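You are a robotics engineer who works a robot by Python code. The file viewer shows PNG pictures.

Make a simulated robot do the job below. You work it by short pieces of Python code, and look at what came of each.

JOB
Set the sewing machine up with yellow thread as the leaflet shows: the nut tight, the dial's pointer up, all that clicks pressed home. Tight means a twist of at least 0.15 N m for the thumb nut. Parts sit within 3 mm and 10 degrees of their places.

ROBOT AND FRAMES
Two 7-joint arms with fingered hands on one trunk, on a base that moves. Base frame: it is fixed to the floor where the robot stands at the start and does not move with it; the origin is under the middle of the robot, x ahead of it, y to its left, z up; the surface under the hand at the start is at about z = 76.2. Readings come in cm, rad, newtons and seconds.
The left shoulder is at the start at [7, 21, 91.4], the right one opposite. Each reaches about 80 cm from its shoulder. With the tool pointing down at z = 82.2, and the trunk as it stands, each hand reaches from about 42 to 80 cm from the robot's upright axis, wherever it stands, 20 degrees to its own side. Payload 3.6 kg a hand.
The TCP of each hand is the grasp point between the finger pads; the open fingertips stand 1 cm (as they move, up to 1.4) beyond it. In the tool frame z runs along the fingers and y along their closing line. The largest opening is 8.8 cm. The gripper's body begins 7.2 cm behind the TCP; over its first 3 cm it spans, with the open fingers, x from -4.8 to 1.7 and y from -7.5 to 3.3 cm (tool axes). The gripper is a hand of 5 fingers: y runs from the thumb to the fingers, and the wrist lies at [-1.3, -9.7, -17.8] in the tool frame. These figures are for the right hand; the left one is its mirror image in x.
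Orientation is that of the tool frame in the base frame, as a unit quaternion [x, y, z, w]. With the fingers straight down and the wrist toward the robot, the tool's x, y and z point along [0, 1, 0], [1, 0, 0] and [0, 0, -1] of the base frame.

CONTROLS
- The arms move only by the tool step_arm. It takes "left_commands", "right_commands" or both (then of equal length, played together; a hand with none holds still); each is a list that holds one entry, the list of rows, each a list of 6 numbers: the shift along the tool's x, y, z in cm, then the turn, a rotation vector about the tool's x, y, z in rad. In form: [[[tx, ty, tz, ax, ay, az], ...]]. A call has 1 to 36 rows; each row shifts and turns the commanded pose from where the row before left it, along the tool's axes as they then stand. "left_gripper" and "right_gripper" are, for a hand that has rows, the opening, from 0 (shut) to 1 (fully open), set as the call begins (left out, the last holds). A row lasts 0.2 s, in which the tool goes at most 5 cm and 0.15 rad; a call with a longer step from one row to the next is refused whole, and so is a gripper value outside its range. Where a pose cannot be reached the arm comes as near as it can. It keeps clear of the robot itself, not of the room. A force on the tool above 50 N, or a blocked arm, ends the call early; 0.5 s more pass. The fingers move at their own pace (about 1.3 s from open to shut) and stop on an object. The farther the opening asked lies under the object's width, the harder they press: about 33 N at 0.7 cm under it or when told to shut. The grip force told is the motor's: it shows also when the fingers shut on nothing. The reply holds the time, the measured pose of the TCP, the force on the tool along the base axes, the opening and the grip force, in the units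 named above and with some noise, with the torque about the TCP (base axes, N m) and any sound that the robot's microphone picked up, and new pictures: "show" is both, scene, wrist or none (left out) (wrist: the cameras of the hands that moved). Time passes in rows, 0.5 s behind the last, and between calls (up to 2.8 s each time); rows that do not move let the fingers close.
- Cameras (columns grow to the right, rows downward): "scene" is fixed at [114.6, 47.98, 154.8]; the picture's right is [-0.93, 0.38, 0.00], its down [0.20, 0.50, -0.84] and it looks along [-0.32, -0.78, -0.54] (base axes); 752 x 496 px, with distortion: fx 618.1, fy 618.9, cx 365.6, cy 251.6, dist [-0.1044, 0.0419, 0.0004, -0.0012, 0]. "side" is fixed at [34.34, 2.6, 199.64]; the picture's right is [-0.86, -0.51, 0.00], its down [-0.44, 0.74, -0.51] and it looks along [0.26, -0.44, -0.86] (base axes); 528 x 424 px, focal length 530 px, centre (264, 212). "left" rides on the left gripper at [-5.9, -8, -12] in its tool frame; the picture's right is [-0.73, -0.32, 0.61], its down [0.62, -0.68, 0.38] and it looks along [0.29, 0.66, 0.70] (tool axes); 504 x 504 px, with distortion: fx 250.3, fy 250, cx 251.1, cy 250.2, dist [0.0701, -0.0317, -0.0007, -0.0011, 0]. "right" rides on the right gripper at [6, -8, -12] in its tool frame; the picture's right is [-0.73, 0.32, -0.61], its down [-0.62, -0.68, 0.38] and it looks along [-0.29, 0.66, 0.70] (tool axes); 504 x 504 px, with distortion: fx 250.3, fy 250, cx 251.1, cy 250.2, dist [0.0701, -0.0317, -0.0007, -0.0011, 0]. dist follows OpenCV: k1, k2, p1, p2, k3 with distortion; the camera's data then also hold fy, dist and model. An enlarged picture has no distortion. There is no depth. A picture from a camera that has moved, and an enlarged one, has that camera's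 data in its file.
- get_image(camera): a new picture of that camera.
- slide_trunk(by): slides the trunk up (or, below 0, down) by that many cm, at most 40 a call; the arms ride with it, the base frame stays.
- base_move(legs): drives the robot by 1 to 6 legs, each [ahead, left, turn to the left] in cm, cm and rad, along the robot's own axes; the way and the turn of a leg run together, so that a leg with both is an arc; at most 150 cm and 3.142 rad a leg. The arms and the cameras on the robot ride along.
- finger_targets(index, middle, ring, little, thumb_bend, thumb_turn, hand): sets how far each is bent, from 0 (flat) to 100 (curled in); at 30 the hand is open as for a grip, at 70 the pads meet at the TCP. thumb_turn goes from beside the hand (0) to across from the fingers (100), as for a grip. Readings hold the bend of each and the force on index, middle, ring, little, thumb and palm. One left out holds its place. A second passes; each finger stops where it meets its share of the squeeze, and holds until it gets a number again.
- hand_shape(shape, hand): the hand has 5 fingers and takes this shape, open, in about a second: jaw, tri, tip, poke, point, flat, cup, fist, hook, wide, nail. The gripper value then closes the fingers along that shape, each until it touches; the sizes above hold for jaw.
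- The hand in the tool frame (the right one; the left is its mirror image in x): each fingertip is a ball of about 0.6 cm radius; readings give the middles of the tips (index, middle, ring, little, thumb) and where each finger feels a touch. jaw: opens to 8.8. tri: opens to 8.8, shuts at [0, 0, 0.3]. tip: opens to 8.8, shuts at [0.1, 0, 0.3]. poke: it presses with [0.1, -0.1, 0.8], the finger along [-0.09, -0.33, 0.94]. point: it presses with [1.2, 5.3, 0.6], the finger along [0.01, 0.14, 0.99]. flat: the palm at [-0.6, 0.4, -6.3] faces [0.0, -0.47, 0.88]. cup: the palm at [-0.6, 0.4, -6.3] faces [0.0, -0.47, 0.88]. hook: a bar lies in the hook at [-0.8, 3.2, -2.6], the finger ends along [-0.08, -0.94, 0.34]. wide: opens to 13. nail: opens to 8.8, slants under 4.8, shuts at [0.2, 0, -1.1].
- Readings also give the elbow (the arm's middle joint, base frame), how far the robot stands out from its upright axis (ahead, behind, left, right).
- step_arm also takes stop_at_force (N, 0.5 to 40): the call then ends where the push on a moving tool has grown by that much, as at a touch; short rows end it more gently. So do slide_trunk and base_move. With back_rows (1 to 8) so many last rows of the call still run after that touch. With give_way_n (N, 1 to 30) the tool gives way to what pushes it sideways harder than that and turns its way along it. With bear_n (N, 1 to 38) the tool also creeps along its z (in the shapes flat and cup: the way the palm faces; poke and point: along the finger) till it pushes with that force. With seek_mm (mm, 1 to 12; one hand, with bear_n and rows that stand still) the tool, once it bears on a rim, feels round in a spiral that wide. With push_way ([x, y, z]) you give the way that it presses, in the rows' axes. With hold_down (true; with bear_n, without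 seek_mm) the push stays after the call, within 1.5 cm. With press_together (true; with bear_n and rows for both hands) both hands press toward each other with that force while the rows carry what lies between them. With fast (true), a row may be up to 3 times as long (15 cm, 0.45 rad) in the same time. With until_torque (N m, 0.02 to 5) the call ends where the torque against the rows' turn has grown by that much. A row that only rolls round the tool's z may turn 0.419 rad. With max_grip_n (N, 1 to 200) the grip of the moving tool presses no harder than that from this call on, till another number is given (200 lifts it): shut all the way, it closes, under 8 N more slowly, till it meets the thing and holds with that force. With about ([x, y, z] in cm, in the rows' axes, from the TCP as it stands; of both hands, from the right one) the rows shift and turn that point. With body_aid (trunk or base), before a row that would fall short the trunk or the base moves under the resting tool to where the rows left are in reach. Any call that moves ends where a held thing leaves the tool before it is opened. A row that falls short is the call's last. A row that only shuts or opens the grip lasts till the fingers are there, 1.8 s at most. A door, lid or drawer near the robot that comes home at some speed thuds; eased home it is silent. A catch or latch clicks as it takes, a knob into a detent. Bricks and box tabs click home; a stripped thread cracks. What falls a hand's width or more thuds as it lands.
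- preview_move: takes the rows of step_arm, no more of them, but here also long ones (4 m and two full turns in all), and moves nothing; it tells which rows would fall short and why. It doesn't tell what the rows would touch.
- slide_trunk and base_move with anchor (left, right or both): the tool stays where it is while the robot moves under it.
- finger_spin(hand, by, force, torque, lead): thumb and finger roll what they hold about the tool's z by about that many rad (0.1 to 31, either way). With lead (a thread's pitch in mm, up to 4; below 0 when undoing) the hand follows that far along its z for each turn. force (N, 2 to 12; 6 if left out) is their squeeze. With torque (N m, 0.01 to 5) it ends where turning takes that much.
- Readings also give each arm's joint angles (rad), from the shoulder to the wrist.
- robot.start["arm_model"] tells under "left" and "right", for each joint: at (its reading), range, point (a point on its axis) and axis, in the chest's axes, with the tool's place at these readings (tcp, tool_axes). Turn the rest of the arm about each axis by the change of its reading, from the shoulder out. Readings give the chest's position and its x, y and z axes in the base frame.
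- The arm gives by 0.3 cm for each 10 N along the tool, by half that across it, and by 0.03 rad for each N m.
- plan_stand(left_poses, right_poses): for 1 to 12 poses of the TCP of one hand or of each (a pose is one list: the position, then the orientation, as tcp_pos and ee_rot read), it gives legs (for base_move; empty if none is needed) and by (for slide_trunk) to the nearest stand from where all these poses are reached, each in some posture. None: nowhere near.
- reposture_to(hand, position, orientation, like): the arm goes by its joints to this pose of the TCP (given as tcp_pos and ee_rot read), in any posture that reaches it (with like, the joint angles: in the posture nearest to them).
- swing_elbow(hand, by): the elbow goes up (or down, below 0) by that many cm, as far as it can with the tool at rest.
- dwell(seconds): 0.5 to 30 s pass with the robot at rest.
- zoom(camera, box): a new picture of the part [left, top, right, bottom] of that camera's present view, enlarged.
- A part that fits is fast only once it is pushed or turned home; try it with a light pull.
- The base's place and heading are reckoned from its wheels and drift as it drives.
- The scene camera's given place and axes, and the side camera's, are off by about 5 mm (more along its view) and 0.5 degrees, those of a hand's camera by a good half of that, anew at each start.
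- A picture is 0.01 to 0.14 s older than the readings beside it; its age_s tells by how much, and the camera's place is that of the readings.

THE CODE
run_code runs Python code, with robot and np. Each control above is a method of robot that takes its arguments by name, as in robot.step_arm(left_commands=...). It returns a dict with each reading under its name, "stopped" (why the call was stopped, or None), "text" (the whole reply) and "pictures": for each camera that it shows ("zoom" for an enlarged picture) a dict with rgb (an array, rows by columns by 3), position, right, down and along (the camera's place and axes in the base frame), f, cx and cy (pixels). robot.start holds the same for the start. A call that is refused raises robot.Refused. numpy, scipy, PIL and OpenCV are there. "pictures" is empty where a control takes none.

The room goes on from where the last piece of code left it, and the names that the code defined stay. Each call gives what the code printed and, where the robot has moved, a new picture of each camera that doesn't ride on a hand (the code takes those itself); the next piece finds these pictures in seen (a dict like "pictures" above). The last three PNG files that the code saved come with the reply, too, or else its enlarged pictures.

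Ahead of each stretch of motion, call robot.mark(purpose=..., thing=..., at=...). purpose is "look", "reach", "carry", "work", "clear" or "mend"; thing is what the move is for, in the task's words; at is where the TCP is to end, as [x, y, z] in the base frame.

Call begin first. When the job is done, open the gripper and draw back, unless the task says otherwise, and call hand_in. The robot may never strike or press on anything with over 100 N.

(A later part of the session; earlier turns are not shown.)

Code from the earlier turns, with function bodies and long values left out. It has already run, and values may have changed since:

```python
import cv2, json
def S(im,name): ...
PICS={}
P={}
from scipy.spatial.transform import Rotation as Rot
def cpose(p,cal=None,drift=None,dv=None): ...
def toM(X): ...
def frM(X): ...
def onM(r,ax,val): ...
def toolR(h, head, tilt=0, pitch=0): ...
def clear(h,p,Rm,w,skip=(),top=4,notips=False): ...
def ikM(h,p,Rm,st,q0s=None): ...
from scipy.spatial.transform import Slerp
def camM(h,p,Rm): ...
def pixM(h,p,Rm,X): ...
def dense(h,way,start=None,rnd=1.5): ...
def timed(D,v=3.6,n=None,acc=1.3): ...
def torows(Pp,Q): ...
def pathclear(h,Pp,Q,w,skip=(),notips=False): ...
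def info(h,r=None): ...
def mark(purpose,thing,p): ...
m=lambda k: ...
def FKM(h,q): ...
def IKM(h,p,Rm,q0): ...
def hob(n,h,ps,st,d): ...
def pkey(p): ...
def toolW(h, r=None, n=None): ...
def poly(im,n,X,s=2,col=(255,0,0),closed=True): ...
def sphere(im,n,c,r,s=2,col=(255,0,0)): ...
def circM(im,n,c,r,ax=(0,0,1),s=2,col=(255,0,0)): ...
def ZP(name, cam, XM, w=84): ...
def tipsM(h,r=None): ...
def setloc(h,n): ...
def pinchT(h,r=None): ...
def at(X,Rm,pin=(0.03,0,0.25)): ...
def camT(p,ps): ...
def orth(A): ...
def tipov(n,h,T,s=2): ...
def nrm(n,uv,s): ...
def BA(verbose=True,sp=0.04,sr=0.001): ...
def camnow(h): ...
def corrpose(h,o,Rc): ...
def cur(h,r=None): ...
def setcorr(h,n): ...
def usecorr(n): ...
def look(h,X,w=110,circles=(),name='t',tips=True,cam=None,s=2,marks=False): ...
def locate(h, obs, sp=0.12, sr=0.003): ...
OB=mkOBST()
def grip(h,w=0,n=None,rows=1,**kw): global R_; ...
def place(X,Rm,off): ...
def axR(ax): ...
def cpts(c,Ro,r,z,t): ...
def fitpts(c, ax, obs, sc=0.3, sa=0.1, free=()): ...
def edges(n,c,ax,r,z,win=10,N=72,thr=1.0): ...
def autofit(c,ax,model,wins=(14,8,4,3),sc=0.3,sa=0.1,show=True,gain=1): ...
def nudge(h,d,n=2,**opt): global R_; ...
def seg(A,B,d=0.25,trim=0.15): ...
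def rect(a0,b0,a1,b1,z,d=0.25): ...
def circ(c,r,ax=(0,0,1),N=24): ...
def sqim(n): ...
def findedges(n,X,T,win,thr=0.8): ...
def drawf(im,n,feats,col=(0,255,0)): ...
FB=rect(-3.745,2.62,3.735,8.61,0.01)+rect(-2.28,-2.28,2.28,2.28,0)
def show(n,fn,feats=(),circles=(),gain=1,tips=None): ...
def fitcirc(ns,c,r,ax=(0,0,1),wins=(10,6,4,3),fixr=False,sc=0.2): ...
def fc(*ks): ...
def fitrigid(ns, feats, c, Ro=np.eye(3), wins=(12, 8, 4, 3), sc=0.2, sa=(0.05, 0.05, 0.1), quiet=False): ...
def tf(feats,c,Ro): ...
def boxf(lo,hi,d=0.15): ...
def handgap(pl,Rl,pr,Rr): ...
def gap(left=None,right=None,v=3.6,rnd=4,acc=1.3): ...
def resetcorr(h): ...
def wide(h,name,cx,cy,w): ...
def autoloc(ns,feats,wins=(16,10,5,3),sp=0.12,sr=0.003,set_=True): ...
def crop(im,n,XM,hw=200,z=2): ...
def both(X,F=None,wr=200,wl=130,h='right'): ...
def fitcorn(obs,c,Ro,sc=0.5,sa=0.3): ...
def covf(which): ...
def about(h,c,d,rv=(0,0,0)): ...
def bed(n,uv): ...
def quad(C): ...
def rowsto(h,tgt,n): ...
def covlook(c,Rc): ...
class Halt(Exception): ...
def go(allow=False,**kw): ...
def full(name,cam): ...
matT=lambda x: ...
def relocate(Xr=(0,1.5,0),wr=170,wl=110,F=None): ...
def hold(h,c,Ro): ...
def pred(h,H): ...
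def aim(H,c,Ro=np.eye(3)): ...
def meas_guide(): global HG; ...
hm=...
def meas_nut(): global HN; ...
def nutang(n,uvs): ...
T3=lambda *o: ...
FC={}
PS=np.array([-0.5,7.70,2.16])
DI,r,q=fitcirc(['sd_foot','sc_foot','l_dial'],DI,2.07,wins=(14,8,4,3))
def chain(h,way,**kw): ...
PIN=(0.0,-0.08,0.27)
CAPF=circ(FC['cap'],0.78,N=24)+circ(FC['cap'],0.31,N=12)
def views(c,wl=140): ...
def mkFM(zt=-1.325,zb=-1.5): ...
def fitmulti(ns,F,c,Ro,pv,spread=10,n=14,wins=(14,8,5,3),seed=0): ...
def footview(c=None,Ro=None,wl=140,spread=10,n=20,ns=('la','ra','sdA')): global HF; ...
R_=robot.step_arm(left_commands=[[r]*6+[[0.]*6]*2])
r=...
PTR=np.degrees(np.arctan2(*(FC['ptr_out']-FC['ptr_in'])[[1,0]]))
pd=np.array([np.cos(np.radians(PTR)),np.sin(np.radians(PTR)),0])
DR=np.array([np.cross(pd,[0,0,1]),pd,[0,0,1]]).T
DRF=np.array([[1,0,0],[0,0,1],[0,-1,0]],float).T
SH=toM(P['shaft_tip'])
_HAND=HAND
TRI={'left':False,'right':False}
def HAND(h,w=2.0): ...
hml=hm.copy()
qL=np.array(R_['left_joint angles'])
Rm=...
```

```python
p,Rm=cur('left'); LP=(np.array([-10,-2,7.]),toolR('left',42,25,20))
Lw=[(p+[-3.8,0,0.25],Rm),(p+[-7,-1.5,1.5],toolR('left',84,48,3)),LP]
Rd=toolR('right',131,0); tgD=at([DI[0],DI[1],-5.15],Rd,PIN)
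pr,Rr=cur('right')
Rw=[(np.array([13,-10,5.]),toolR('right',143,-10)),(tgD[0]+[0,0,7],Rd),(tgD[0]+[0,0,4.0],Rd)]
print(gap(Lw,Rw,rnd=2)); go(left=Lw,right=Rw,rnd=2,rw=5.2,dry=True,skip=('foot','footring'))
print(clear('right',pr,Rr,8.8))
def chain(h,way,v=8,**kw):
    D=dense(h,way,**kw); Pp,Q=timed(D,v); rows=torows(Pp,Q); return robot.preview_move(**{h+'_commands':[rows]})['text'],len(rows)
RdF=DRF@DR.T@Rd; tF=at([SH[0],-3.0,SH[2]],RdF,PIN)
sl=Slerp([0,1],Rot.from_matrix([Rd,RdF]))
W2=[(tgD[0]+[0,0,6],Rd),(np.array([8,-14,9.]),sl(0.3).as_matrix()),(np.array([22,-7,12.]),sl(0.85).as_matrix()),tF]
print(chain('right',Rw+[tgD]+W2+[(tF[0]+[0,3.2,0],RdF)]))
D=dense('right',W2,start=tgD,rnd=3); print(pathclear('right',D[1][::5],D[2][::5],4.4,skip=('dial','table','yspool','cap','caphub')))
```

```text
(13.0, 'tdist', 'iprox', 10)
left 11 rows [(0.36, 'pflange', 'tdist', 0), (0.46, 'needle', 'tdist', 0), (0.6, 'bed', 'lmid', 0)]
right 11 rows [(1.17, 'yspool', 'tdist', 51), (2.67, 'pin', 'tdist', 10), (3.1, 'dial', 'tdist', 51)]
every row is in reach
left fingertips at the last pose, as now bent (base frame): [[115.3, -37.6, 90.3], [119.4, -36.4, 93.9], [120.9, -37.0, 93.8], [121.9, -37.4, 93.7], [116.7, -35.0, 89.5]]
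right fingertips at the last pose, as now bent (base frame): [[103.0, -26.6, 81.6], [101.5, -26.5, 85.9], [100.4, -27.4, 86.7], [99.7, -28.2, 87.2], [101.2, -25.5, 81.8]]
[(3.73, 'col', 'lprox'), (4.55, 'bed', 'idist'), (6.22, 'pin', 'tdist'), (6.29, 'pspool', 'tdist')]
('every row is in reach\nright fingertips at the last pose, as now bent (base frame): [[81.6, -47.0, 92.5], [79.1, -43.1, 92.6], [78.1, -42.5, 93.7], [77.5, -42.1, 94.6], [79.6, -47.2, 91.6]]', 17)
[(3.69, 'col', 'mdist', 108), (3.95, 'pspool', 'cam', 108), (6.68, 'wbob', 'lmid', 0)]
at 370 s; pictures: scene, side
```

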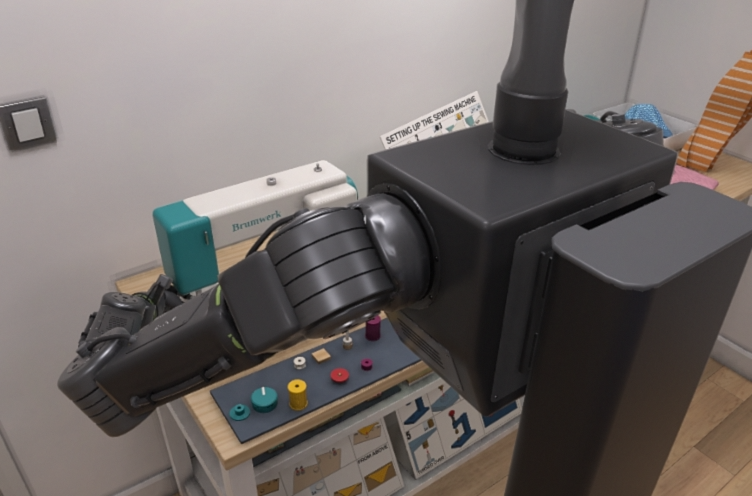

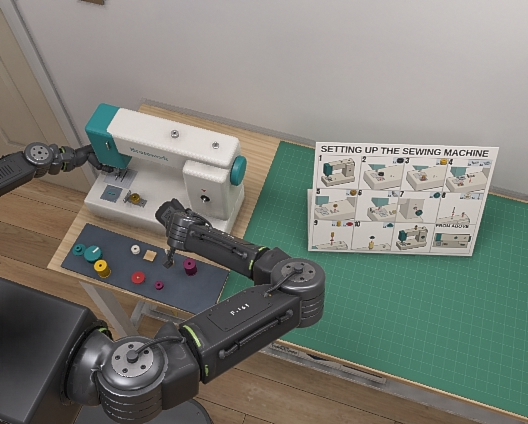

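```python
mark('reach','dial',tgD[0])
R_=robot.hand_shape(shape='tri',hand='right'); print(R_['right_fingertips'],R_['stopped'])
go(left=Lw,right=Rw,rnd=2,rw=5.1,v=3.2,acc=0.8,pad=1)
print(R_['right_fingertips'])
YS=OB['yspool'][1]
DF=circ(DI,2.2,N=48)+CAPF+circ(YS,1.51,N=32)+circ(YS,0.34,N=12)
look('right',DI+[0,0,0.5],250,name='ra'); autoloc('ra',DF,wins=(22,14,8,4,3))
show('ra','a.png',feats=DF,tips='right')
look('left',[0,3.5,0],170,name='lm'); autoloc('lm',FB,wins=(22,14,8,4,3)); look('left',[-0.3,6.5,1.4],84,name='la'); show('la','b.png',feats=tf(mkFM()['la'],PS,np.eye(3)),gain=1.3)
```

```text
[[0.63, 4.68, 0.27], [-0.78, 4.54, 0.34], [-2.15, -0.57, -4.69], [-3.11, -0.76, -5.14], [0.0, -4.95, 0.07]] None
left M [-10.34  -2.01   6.98] F [ 0.3  0.7 -1. ] w 1.8 grip 0.1 ff [0.0, 0.0, 0.1, 0.0, 0.1, 0.0] q [ 0.57  1.03 -0.8   1.36  2.24 -0.88 -0.94]
   tips [-0.11, 1.56, 0.35] [0.02, -1.56, 0.23] stopped None {"left joints allow a turn about the tool's z of": [0.524, -0.524], "right joints allow a turn about the tool's z of": [0.873, -0.873]}
right M [  1.21 -15.43  -0.92] F [-0.9  0.1  0.4] w 5.19 grip 0.1 ff [0.1, 0.1, 0.1, 0.1, 0.1, 0.0] q [ 0.91  0.06 -1.67  1.62  0.35 -1.1   1.04]
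   tips [0.66, 3.21, 0.31] [-0.06, -3.18, 0.26] stopped None {"left joints allow a turn about the tool's z of": [0.524, -0.524], "right joints allow a turn about the tool's z of": [0.873, -0.873]}
[[0.66, 3.21, 0.31], [-0.74, 3.2, 0.3], [-2.15, -0.57, -4.69], [-3.11, -0.76, -5.14], [-0.06, -3.18, 0.26]]
right located: inliers 97 / 103 of 128; corr right tcp shift [-0.102 -0.037  0.032] total [-0.26 -0.18 -0.02] [-0.13  0.15  0.03]
left located: inliers 140 / 147 of 176; corr left tcp shift [ 0.057 -0.047 -0.038] total [0.06 0.09 0.07] [0.02 0.05 0.02]
at 376 s; pictures: scene, side, a.png, b.png
```

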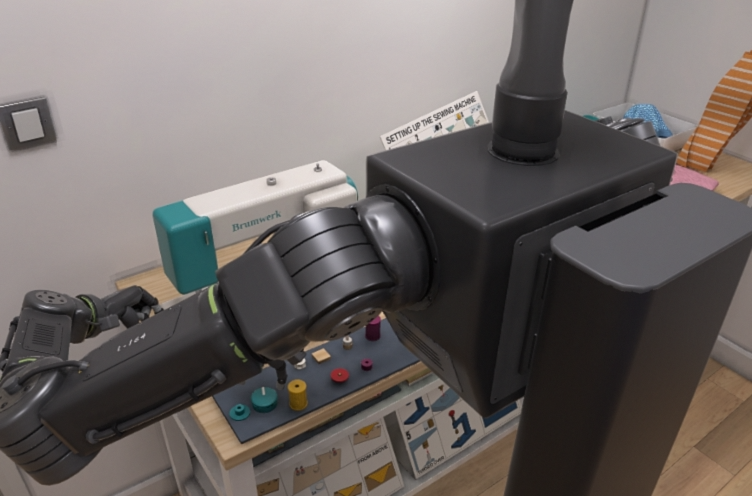

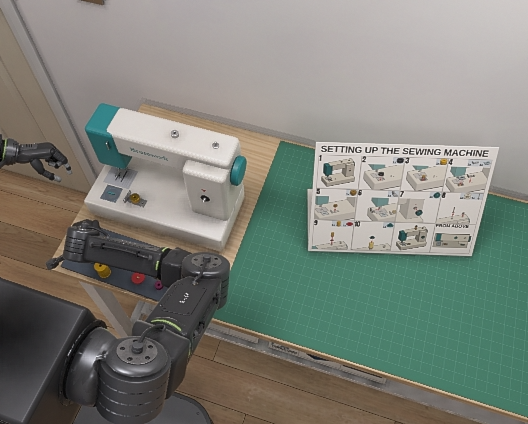

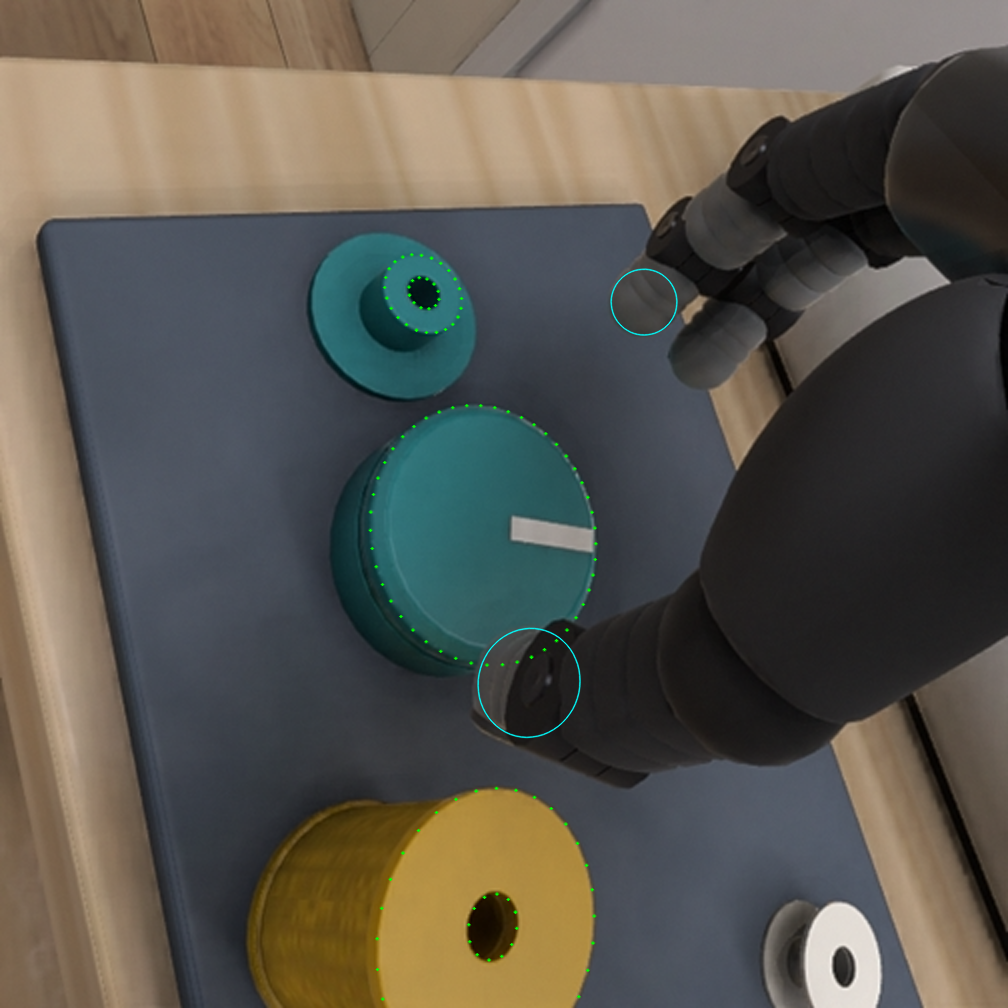

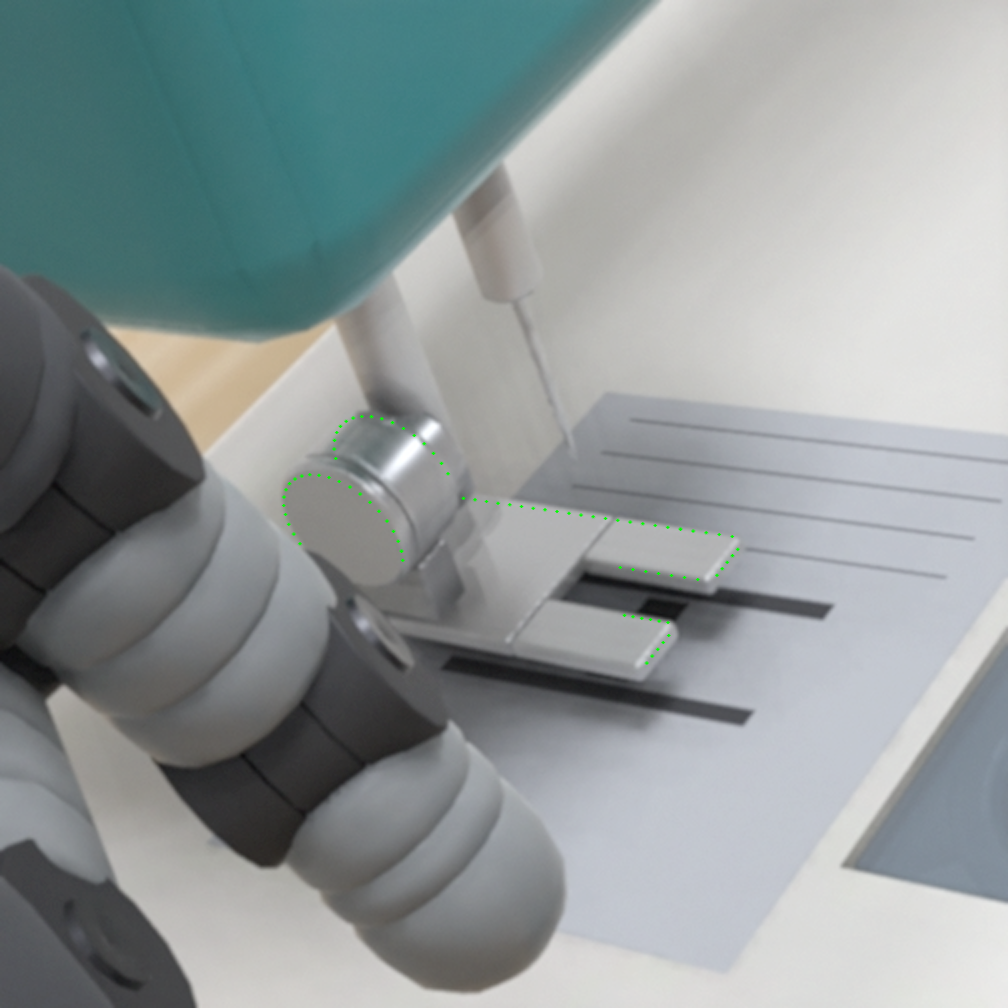

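```python
PIN3=(-0.04,0.09,0.28)
tgD=at([DI[0],DI[1],-5.2],Rd,PIN3); print(clear('right',*tgD,5.1,skip=('table',)))
go(right=[tgD],v=1.6,acc=0.6,pad=1,opt=dict(stop_at_force=3))
look('right',DI+[0,0,0],250,name='ra'); autoloc('ra',DF,wins=(22,14,8,4,3)); ZP('scA','scene',DI,70)
def tips3(im,n):
    p,Rm=cur('right')
    for i,r_ in((0,.55),(1,.55),(4,.65)): sphere(im,n,frM(p+Rm@np.array(R_['right_fingertips'][i])),r_,2,(0,255,255))
    return im
S(tips3(show('ra',None,feats=DF),'ra'),'a.png'); S(tips3(show('scA',None,feats=DF),'scA'),'b.png')
p,Rm=cur('right'); print(p+Rm@PIN3-DI)
```

```text
[(0.17, 'dial', 'idist'), (0.25, 'yspool', 'tprox'), (0.97, 'cap', 'idist'), (1.6, 'caphub', 'idist')]
right M [  0.89 -15.55  -4.89] F [0.7 0.3 0. ] w 5.19 grip 0.1 ff [0.1, 0.0, 0.0, 0.1, 0.0, 0.0] q [ 0.86  0.04 -1.71  1.5   0.3  -1.    1.06]
   tips [0.66, 3.21, 0.31] [-0.06, -3.18, 0.26] stopped None {"right joints allow a turn about the tool's z of": [0.524, -0.698]}
right located: inliers 79 / 94 of 128; corr right tcp shift [ 0.174 -0.023 -0.095] total [-0.1  -0.21 -0.11] [-0.15  0.02 -0.02]
[-0.06223584  0.01860041 -0.6997749 ]
at 378 s; pictures: scene, side, a.png, b.png
```

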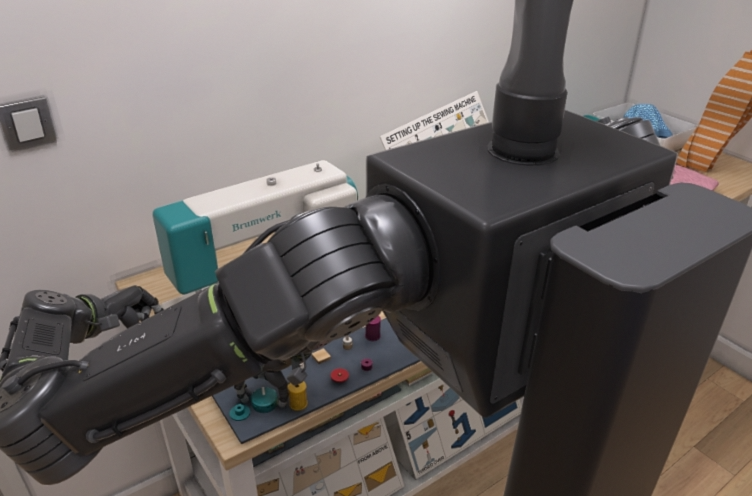

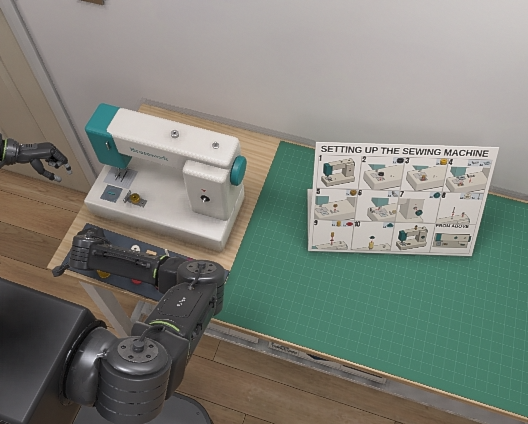

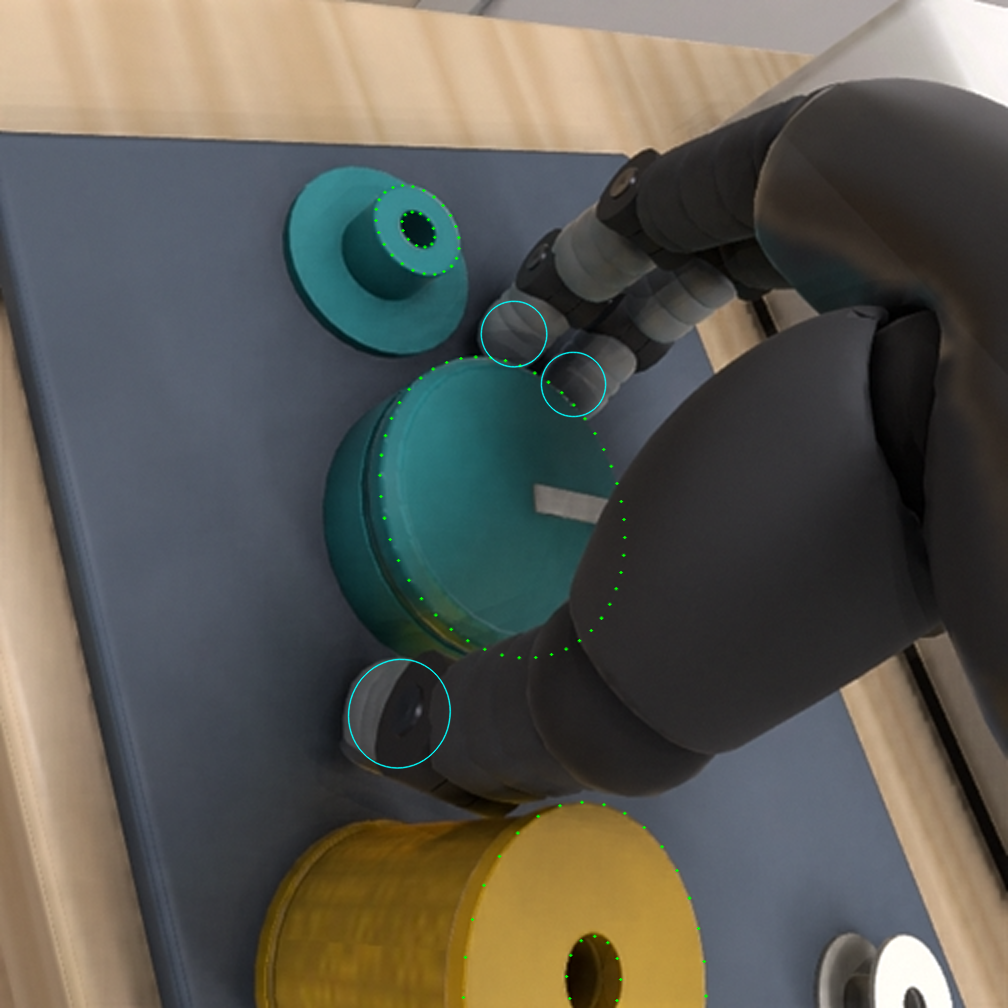

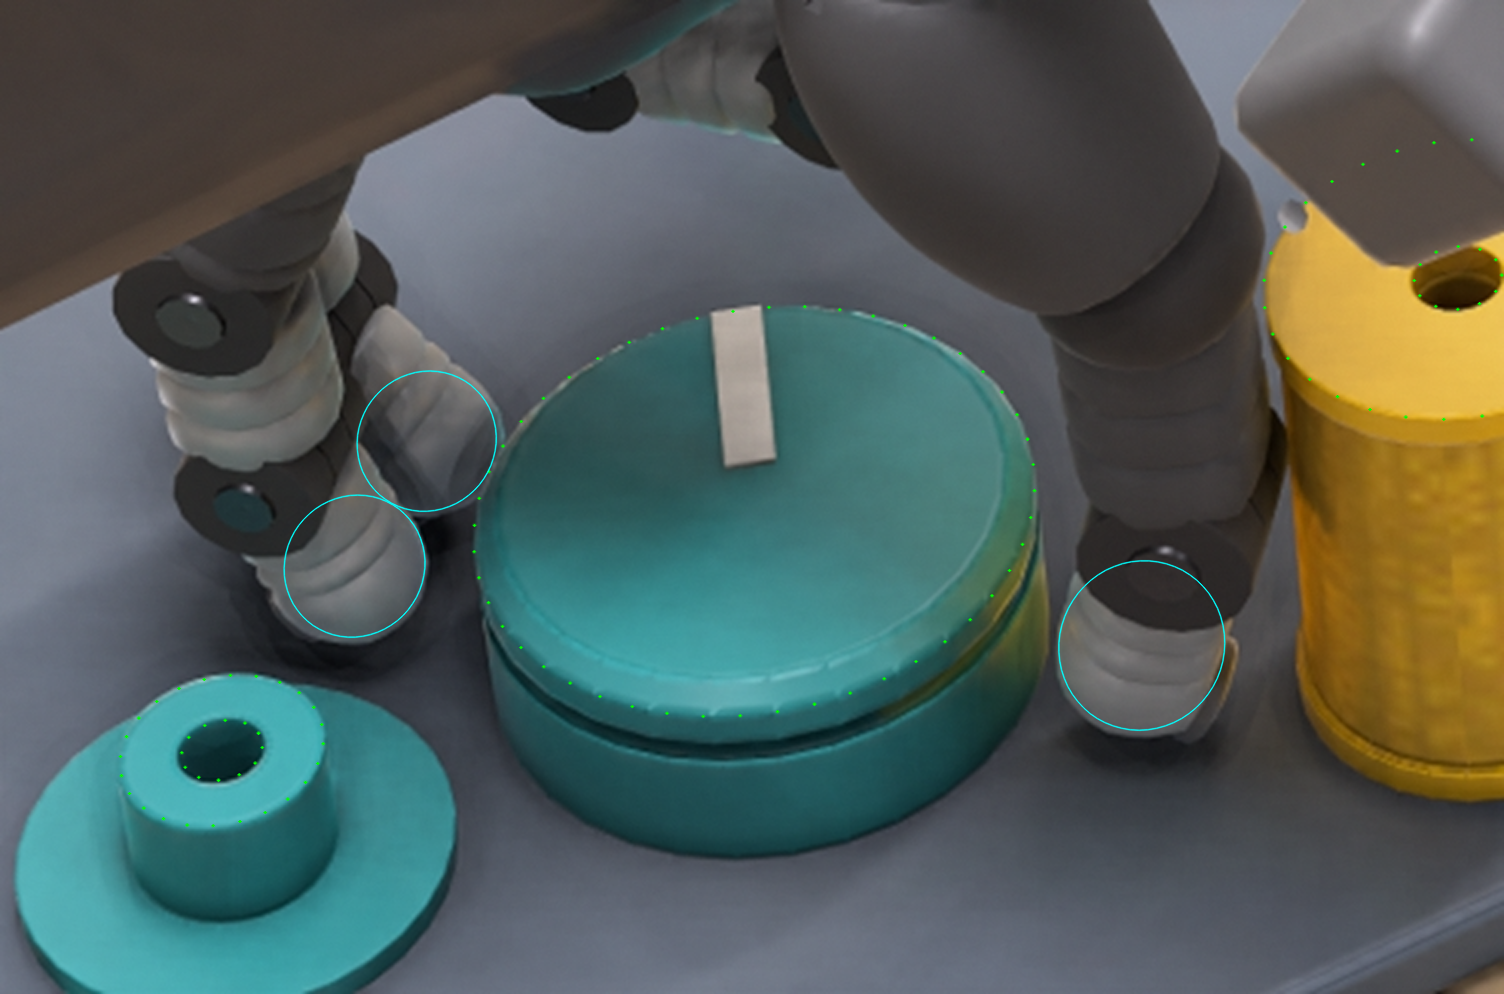

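```python
D0=np.array([DI[0],DI[1],-4.36])
PT=seg([0.2,0.25,0.02],[0.2,1.97,0.02],0.1,0.1)+seg([-0.2,0.25,0.02],[-0.2,1.97,0.02],0.1,0.1)+seg([-0.2,0.25,0.02],[0.2,0.25,0.02],0.06,0.08)
DM=circ([0,0,-0.2],2.2,N=60)+circ([0,0,-1.84],2.2,N=60)+PT
D0,DR=fitrigid(['ra','scA'],DM,D0,DR,wins=(8,4,3),sc=0.05,sa=(0.002,0.002,0.03))
grip('right',0,n=18,rows=1)
HD=hold('right',D0,DR)
p,Rm=cur('right'); tF=aim(HD,[SH[0],-3.0,SH[2]],DRF)
mark('carry','dial',aim(HD,[SH[0],-0.8,SH[2]],DRF)[0])
go(right=[(p+[-0.1,0.1,6],Rm)],v=2.4,acc=0.7)
c,Ro=pred('right',HD); look('right',c+[0,0,-0.8],170,name='ra'); ZP('scA','scene',c,70)
c,Ro=fitmulti(['ra'],DM,c,Ro,[0,0,-0.9],spread=4,n=8); HD=hold('right',c,Ro); print(HD[0],np.degrees(Rot.from_matrix(Ro@DR.T).as_rotvec()))
show('ra','a.png',feats=tf(DM,c,Ro))
```

```text
centre [  1.1   -15.489  -4.361] rot deg [-5.000e-02 -2.000e-02 -2.335e+01] inl 177 / 206
right M [  1.08 -15.57  -4.98] F [0.2 0.3 0.6] w 3.29 grip 18.2 ff [8.8, 9.0, 0.0, 0.0, 17.8, 0.1] q [ 0.86  0.04 -1.71  1.5   0.3  -1.    1.06]
   tips [0.81, 2.1, 0.3] [0.05, -2.53, 0.18] stopped None {'left_mean force': [-0.14, 0.1, 0.05], 'right_mean force': [-0.12, -0.06, 0.02], 'right_touch': [[0.81, 1.89, 0.3], [-0.7, 2.03, 0.3], None, None, [-0.02, -2.22, 0.18]], "right joints allow a turn about the tool's z of": [0.524, -0.698]}
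right M [  1.   -15.47   0.97] F [-0.9  0.6  0.2] w 3.22 grip 17.8 ff [9.2, 9.1, 0.1, 0.0, 18.2, 0.0] q [ 0.94  0.07 -1.65  1.66  0.38 -1.14  1.05]
   tips [0.72, 2.17, 0.3] [0.1, -2.57, 0.16] stopped None {'right_touch': [[0.83, 1.85, 0.34], [-0.72, 2.01, 0.28], None, None, [0.11, -2.11, 0.13]], "right joints allow a turn about the tool's z of": [0.349, -2.094]}
centre [  0.988 -15.33    1.529] yaw,pitch(y),roll(x) [-23.2  -0.8  -1.6] score [70, 70, 69, 69, 68]
[-0.07332731  0.11230993 -0.56002282] [-1.78422032 -0.09000178  0.1665366 ]
at 381 s; pictures: scene, side, a.png
```

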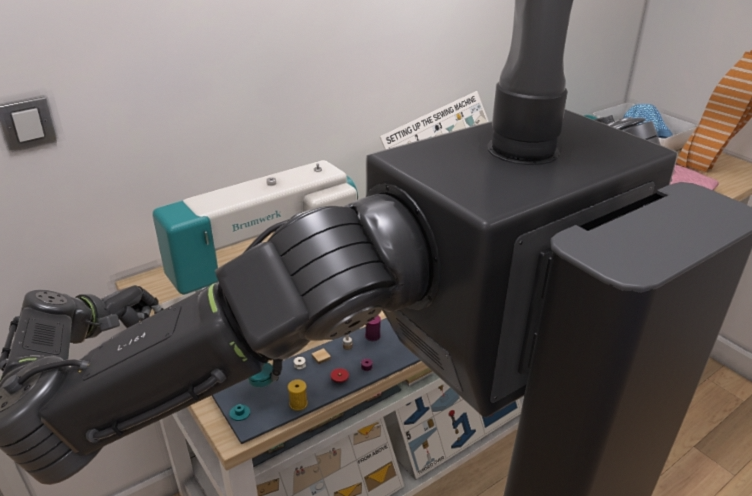

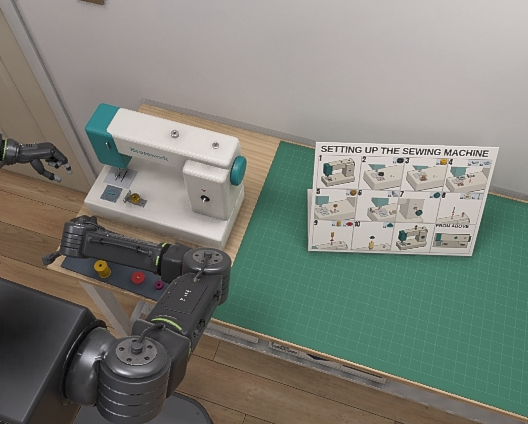

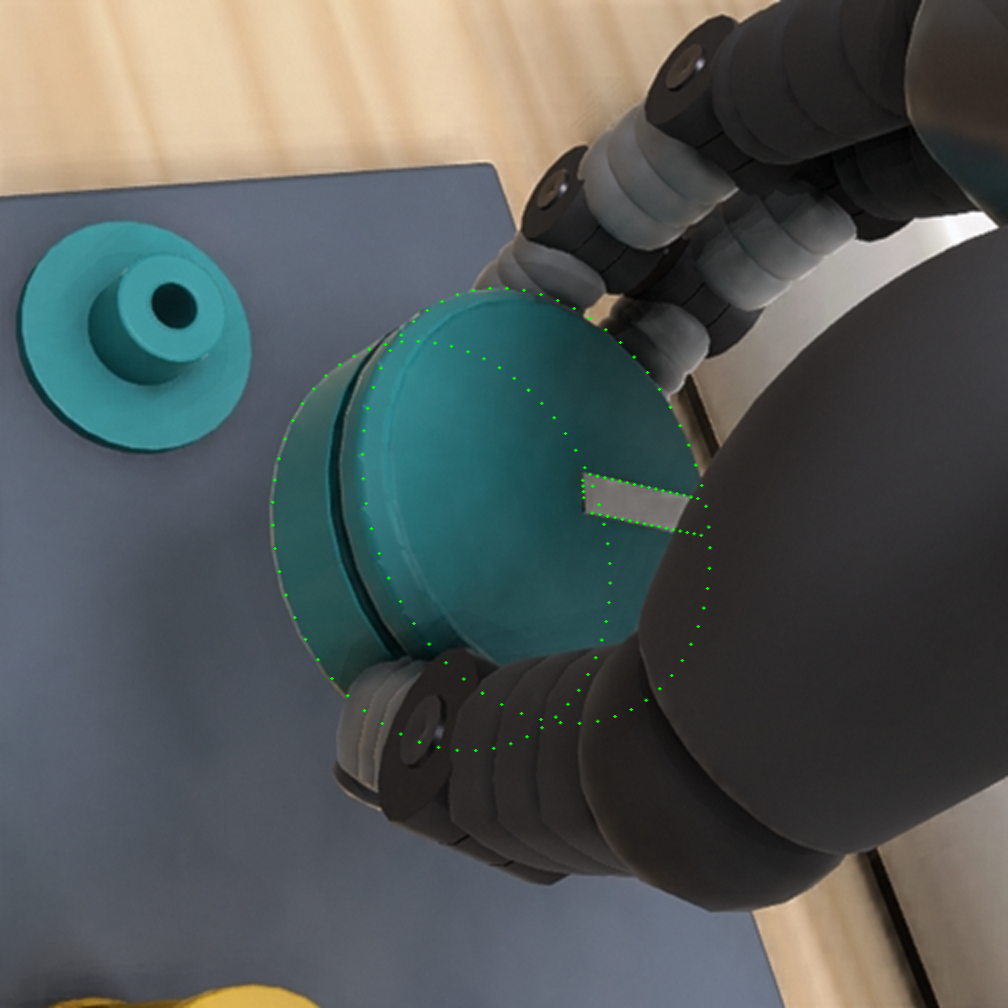

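```python
look('left',[26.75,0.8,10],60,name='l_sh'); ZP('sd_sh','side',np.array([26.75,0.8,10]),44); wide('left','lw',330,150,300)
C2=[(SH,0.3,(0,1,0)),([26.75,1.05,9.25],1.0,(0,1,0))]
show('l_sh','a.png',circles=C2); show('sd_sh','b.png',circles=C2); show('lw','c.png',feats=FB)
for k in('tri_tip','tri_l','tri_r','socket','winder_disc'): print(k,toM(P[k]).round(2))
```

```text
tri_tip [26.76  1.13 11.91]
tri_l [26.16  1.11 12.92]
tri_r [27.35  1.12 12.91]
socket [17.5   8.68 21.44]
winder_disc [27.54  8.7  20.83]
at 381 s; pictures: a.png, b.png, c.png
```

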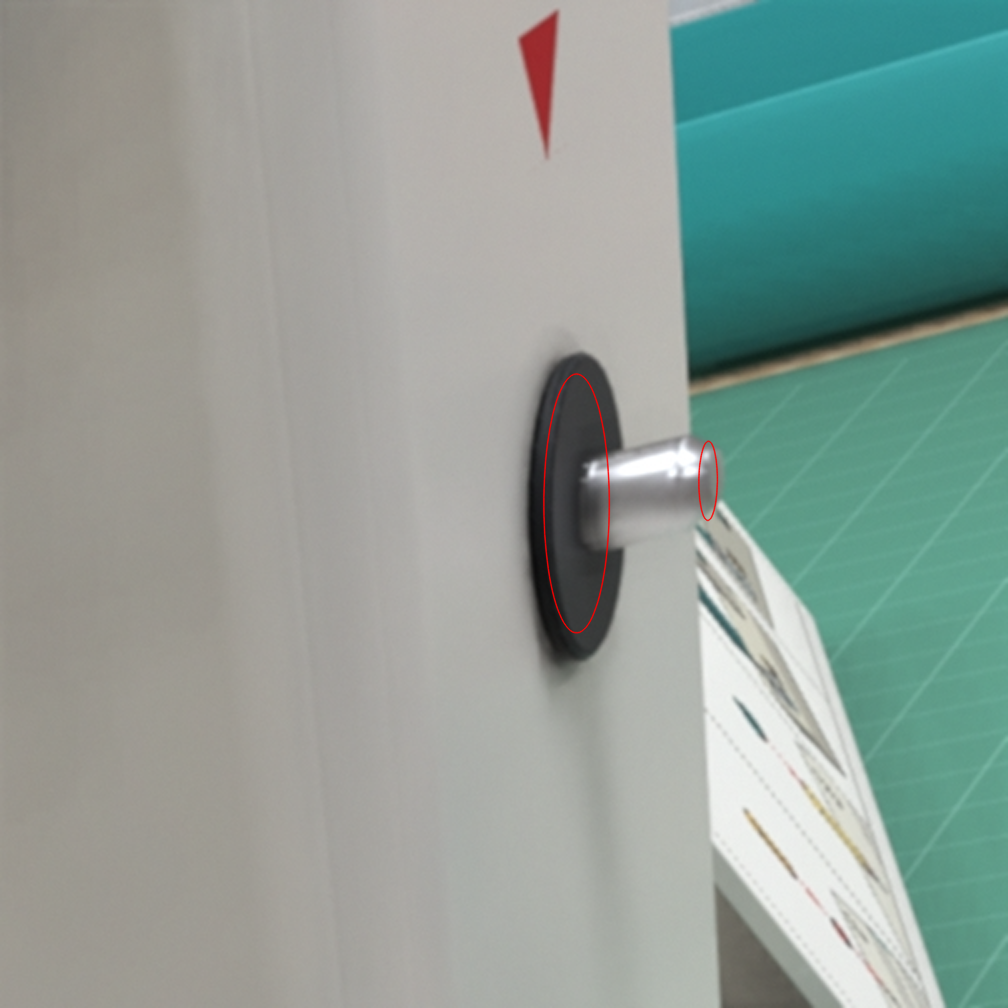

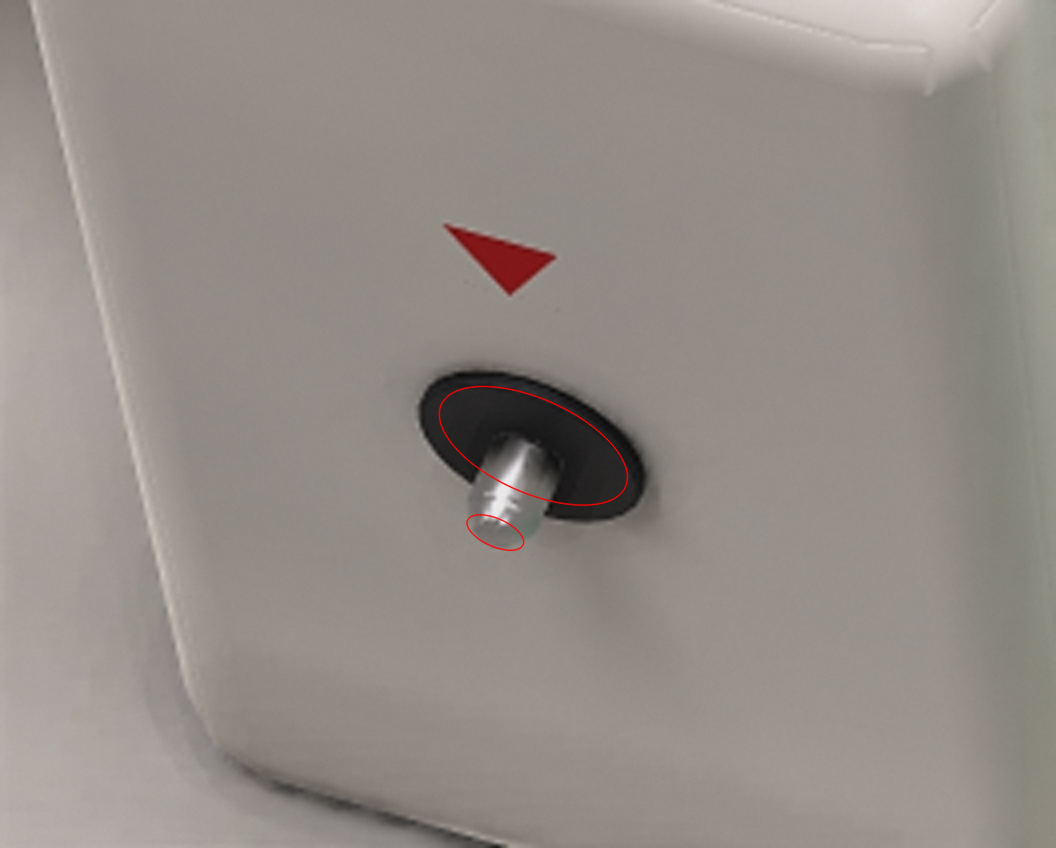

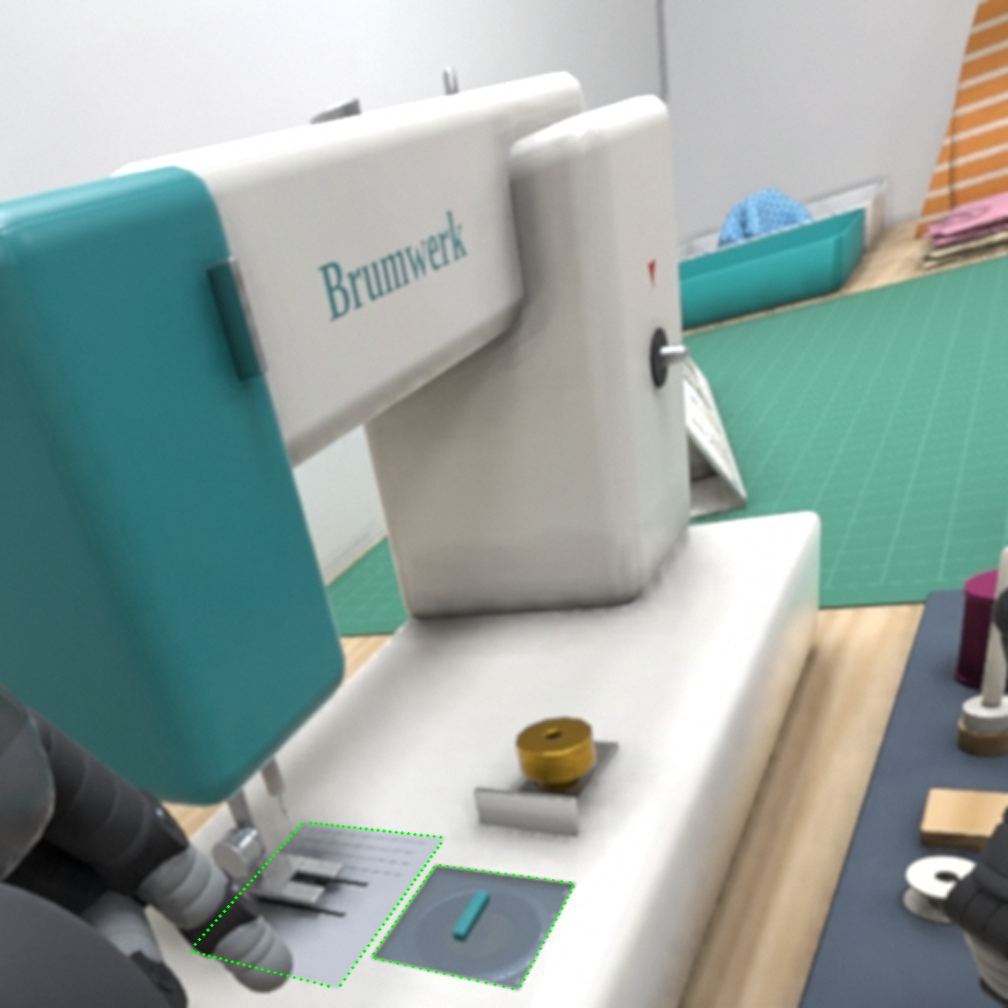

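```python
DC,r,q=fitcirc(['l_sh','sd_sh'],[26.75,1.03,9.24],1.18,ax=(0,1,0),wins=(8,4,3)); print(DC,r,q)
print(T3(('l_sh',(708,481)),('sd_sh',(500,532))),T3(('l_sh',(548,160)),('sd_sh',(510,296))),T3(('l_sh',(518,38)),('sd_sh',(442,223))),T3(('l_sh',(559,9)),('sd_sh',(557,257))))
TT,TL,TR=T3(('l_sh',(548,160)),('sd_sh',(510,296)))[0],T3(('l_sh',(518,38)),('sd_sh',(442,223)))[0],T3(('l_sh',(559,9)),('sd_sh',(557,257)))[0]
TRF=seg(TT,TL,0.08,0.1)+seg(TL,TR,0.08,0.1)+seg(TR,TT,0.08,0.1)
SH=np.array([26.75,0.0,9.23])
p,Rm=cur('right'); tF=aim(HD,[SH[0],-2.4,SH[2]],DRF); sl=Slerp([0,1],Rot.from_matrix([Rm,tF[1]]))
W2=[(np.array([6,-14.5,8.]),sl(0.22).as_matrix()),(np.array([21,-8,11.5]),sl(0.85).as_matrix()),(tF[0]+[0,-2,0.3],tF[1]),tF]
go(right=W2,rnd=3,dry=True,skip=('dial',))
OB.pop('dial',None)
go(right=W2,rnd=3,v=3.8,acc=0.9,pad=1)
c,Ro=pred('right',HD); look('right',c+[0,1,0.8],200,name='ra'); look('right',c+[0,1.3,0.5],70,name='la',cam='left'); ZP('sdA','side',c+[0,1.3,0.5],56)
for n_,fn in(('ra','a.png'),('la','b.png'),('sdA','c.png')): show(n_,fn,feats=tf(DM,c,Ro)+TRF,circles=[(DC,1.18,(0,1,0)),(SH,0.3,(0,1,0))])
```

```text
[26.74655588  0.99098357  9.23716594] 1.1959710705875626 51/63
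(array([26.788,  0.032,  9.186]), array([0.01, 0.01])) (array([26.755,  1.113, 11.908]), array([0.01, 0.01])) (array([26.146,  1.12 , 12.911]), array([0.01, 0.01])) (array([27.348,  1.112, 12.903]), array([0., 0.]))
right 17 rows [(2.34, 'col', 'tdist', 102), (2.87, 'yspool', 'tdist', 0), (3.13, 'pspool', 'cam', 102)]
every row is in reach
right fingertips at the last pose, as now bent (base frame): [[82.6, -44.8, 92.4], [82.0, -45.0, 93.8], [77.6, -40.1, 93.7], [77.1, -39.8, 94.6], [78.1, -45.9, 90.9]]
right M [26.88 -1.96  9.18] F [ 0.6 -0.2 -0.2] w 3.2 grip 18.0 ff [9.0, 8.6, 0.1, 0.1, 17.9, 0.1] q [ 0.94  0.72 -1.93  1.66 -1.57 -1.12  1.38]
   tips [0.72, 2.17, 0.3] [0.11, -2.41, 0.14] stopped None {'right_touch': [[0.77, 1.96, 0.29], [-0.7, 2.0, 0.29], None, None, [0.08, -2.17, 0.24]], "right joints allow a turn about the tool's z of": [2.269, -2.443]}
at 386 s; pictures: scene, side, a.png, b.png, c.png
```

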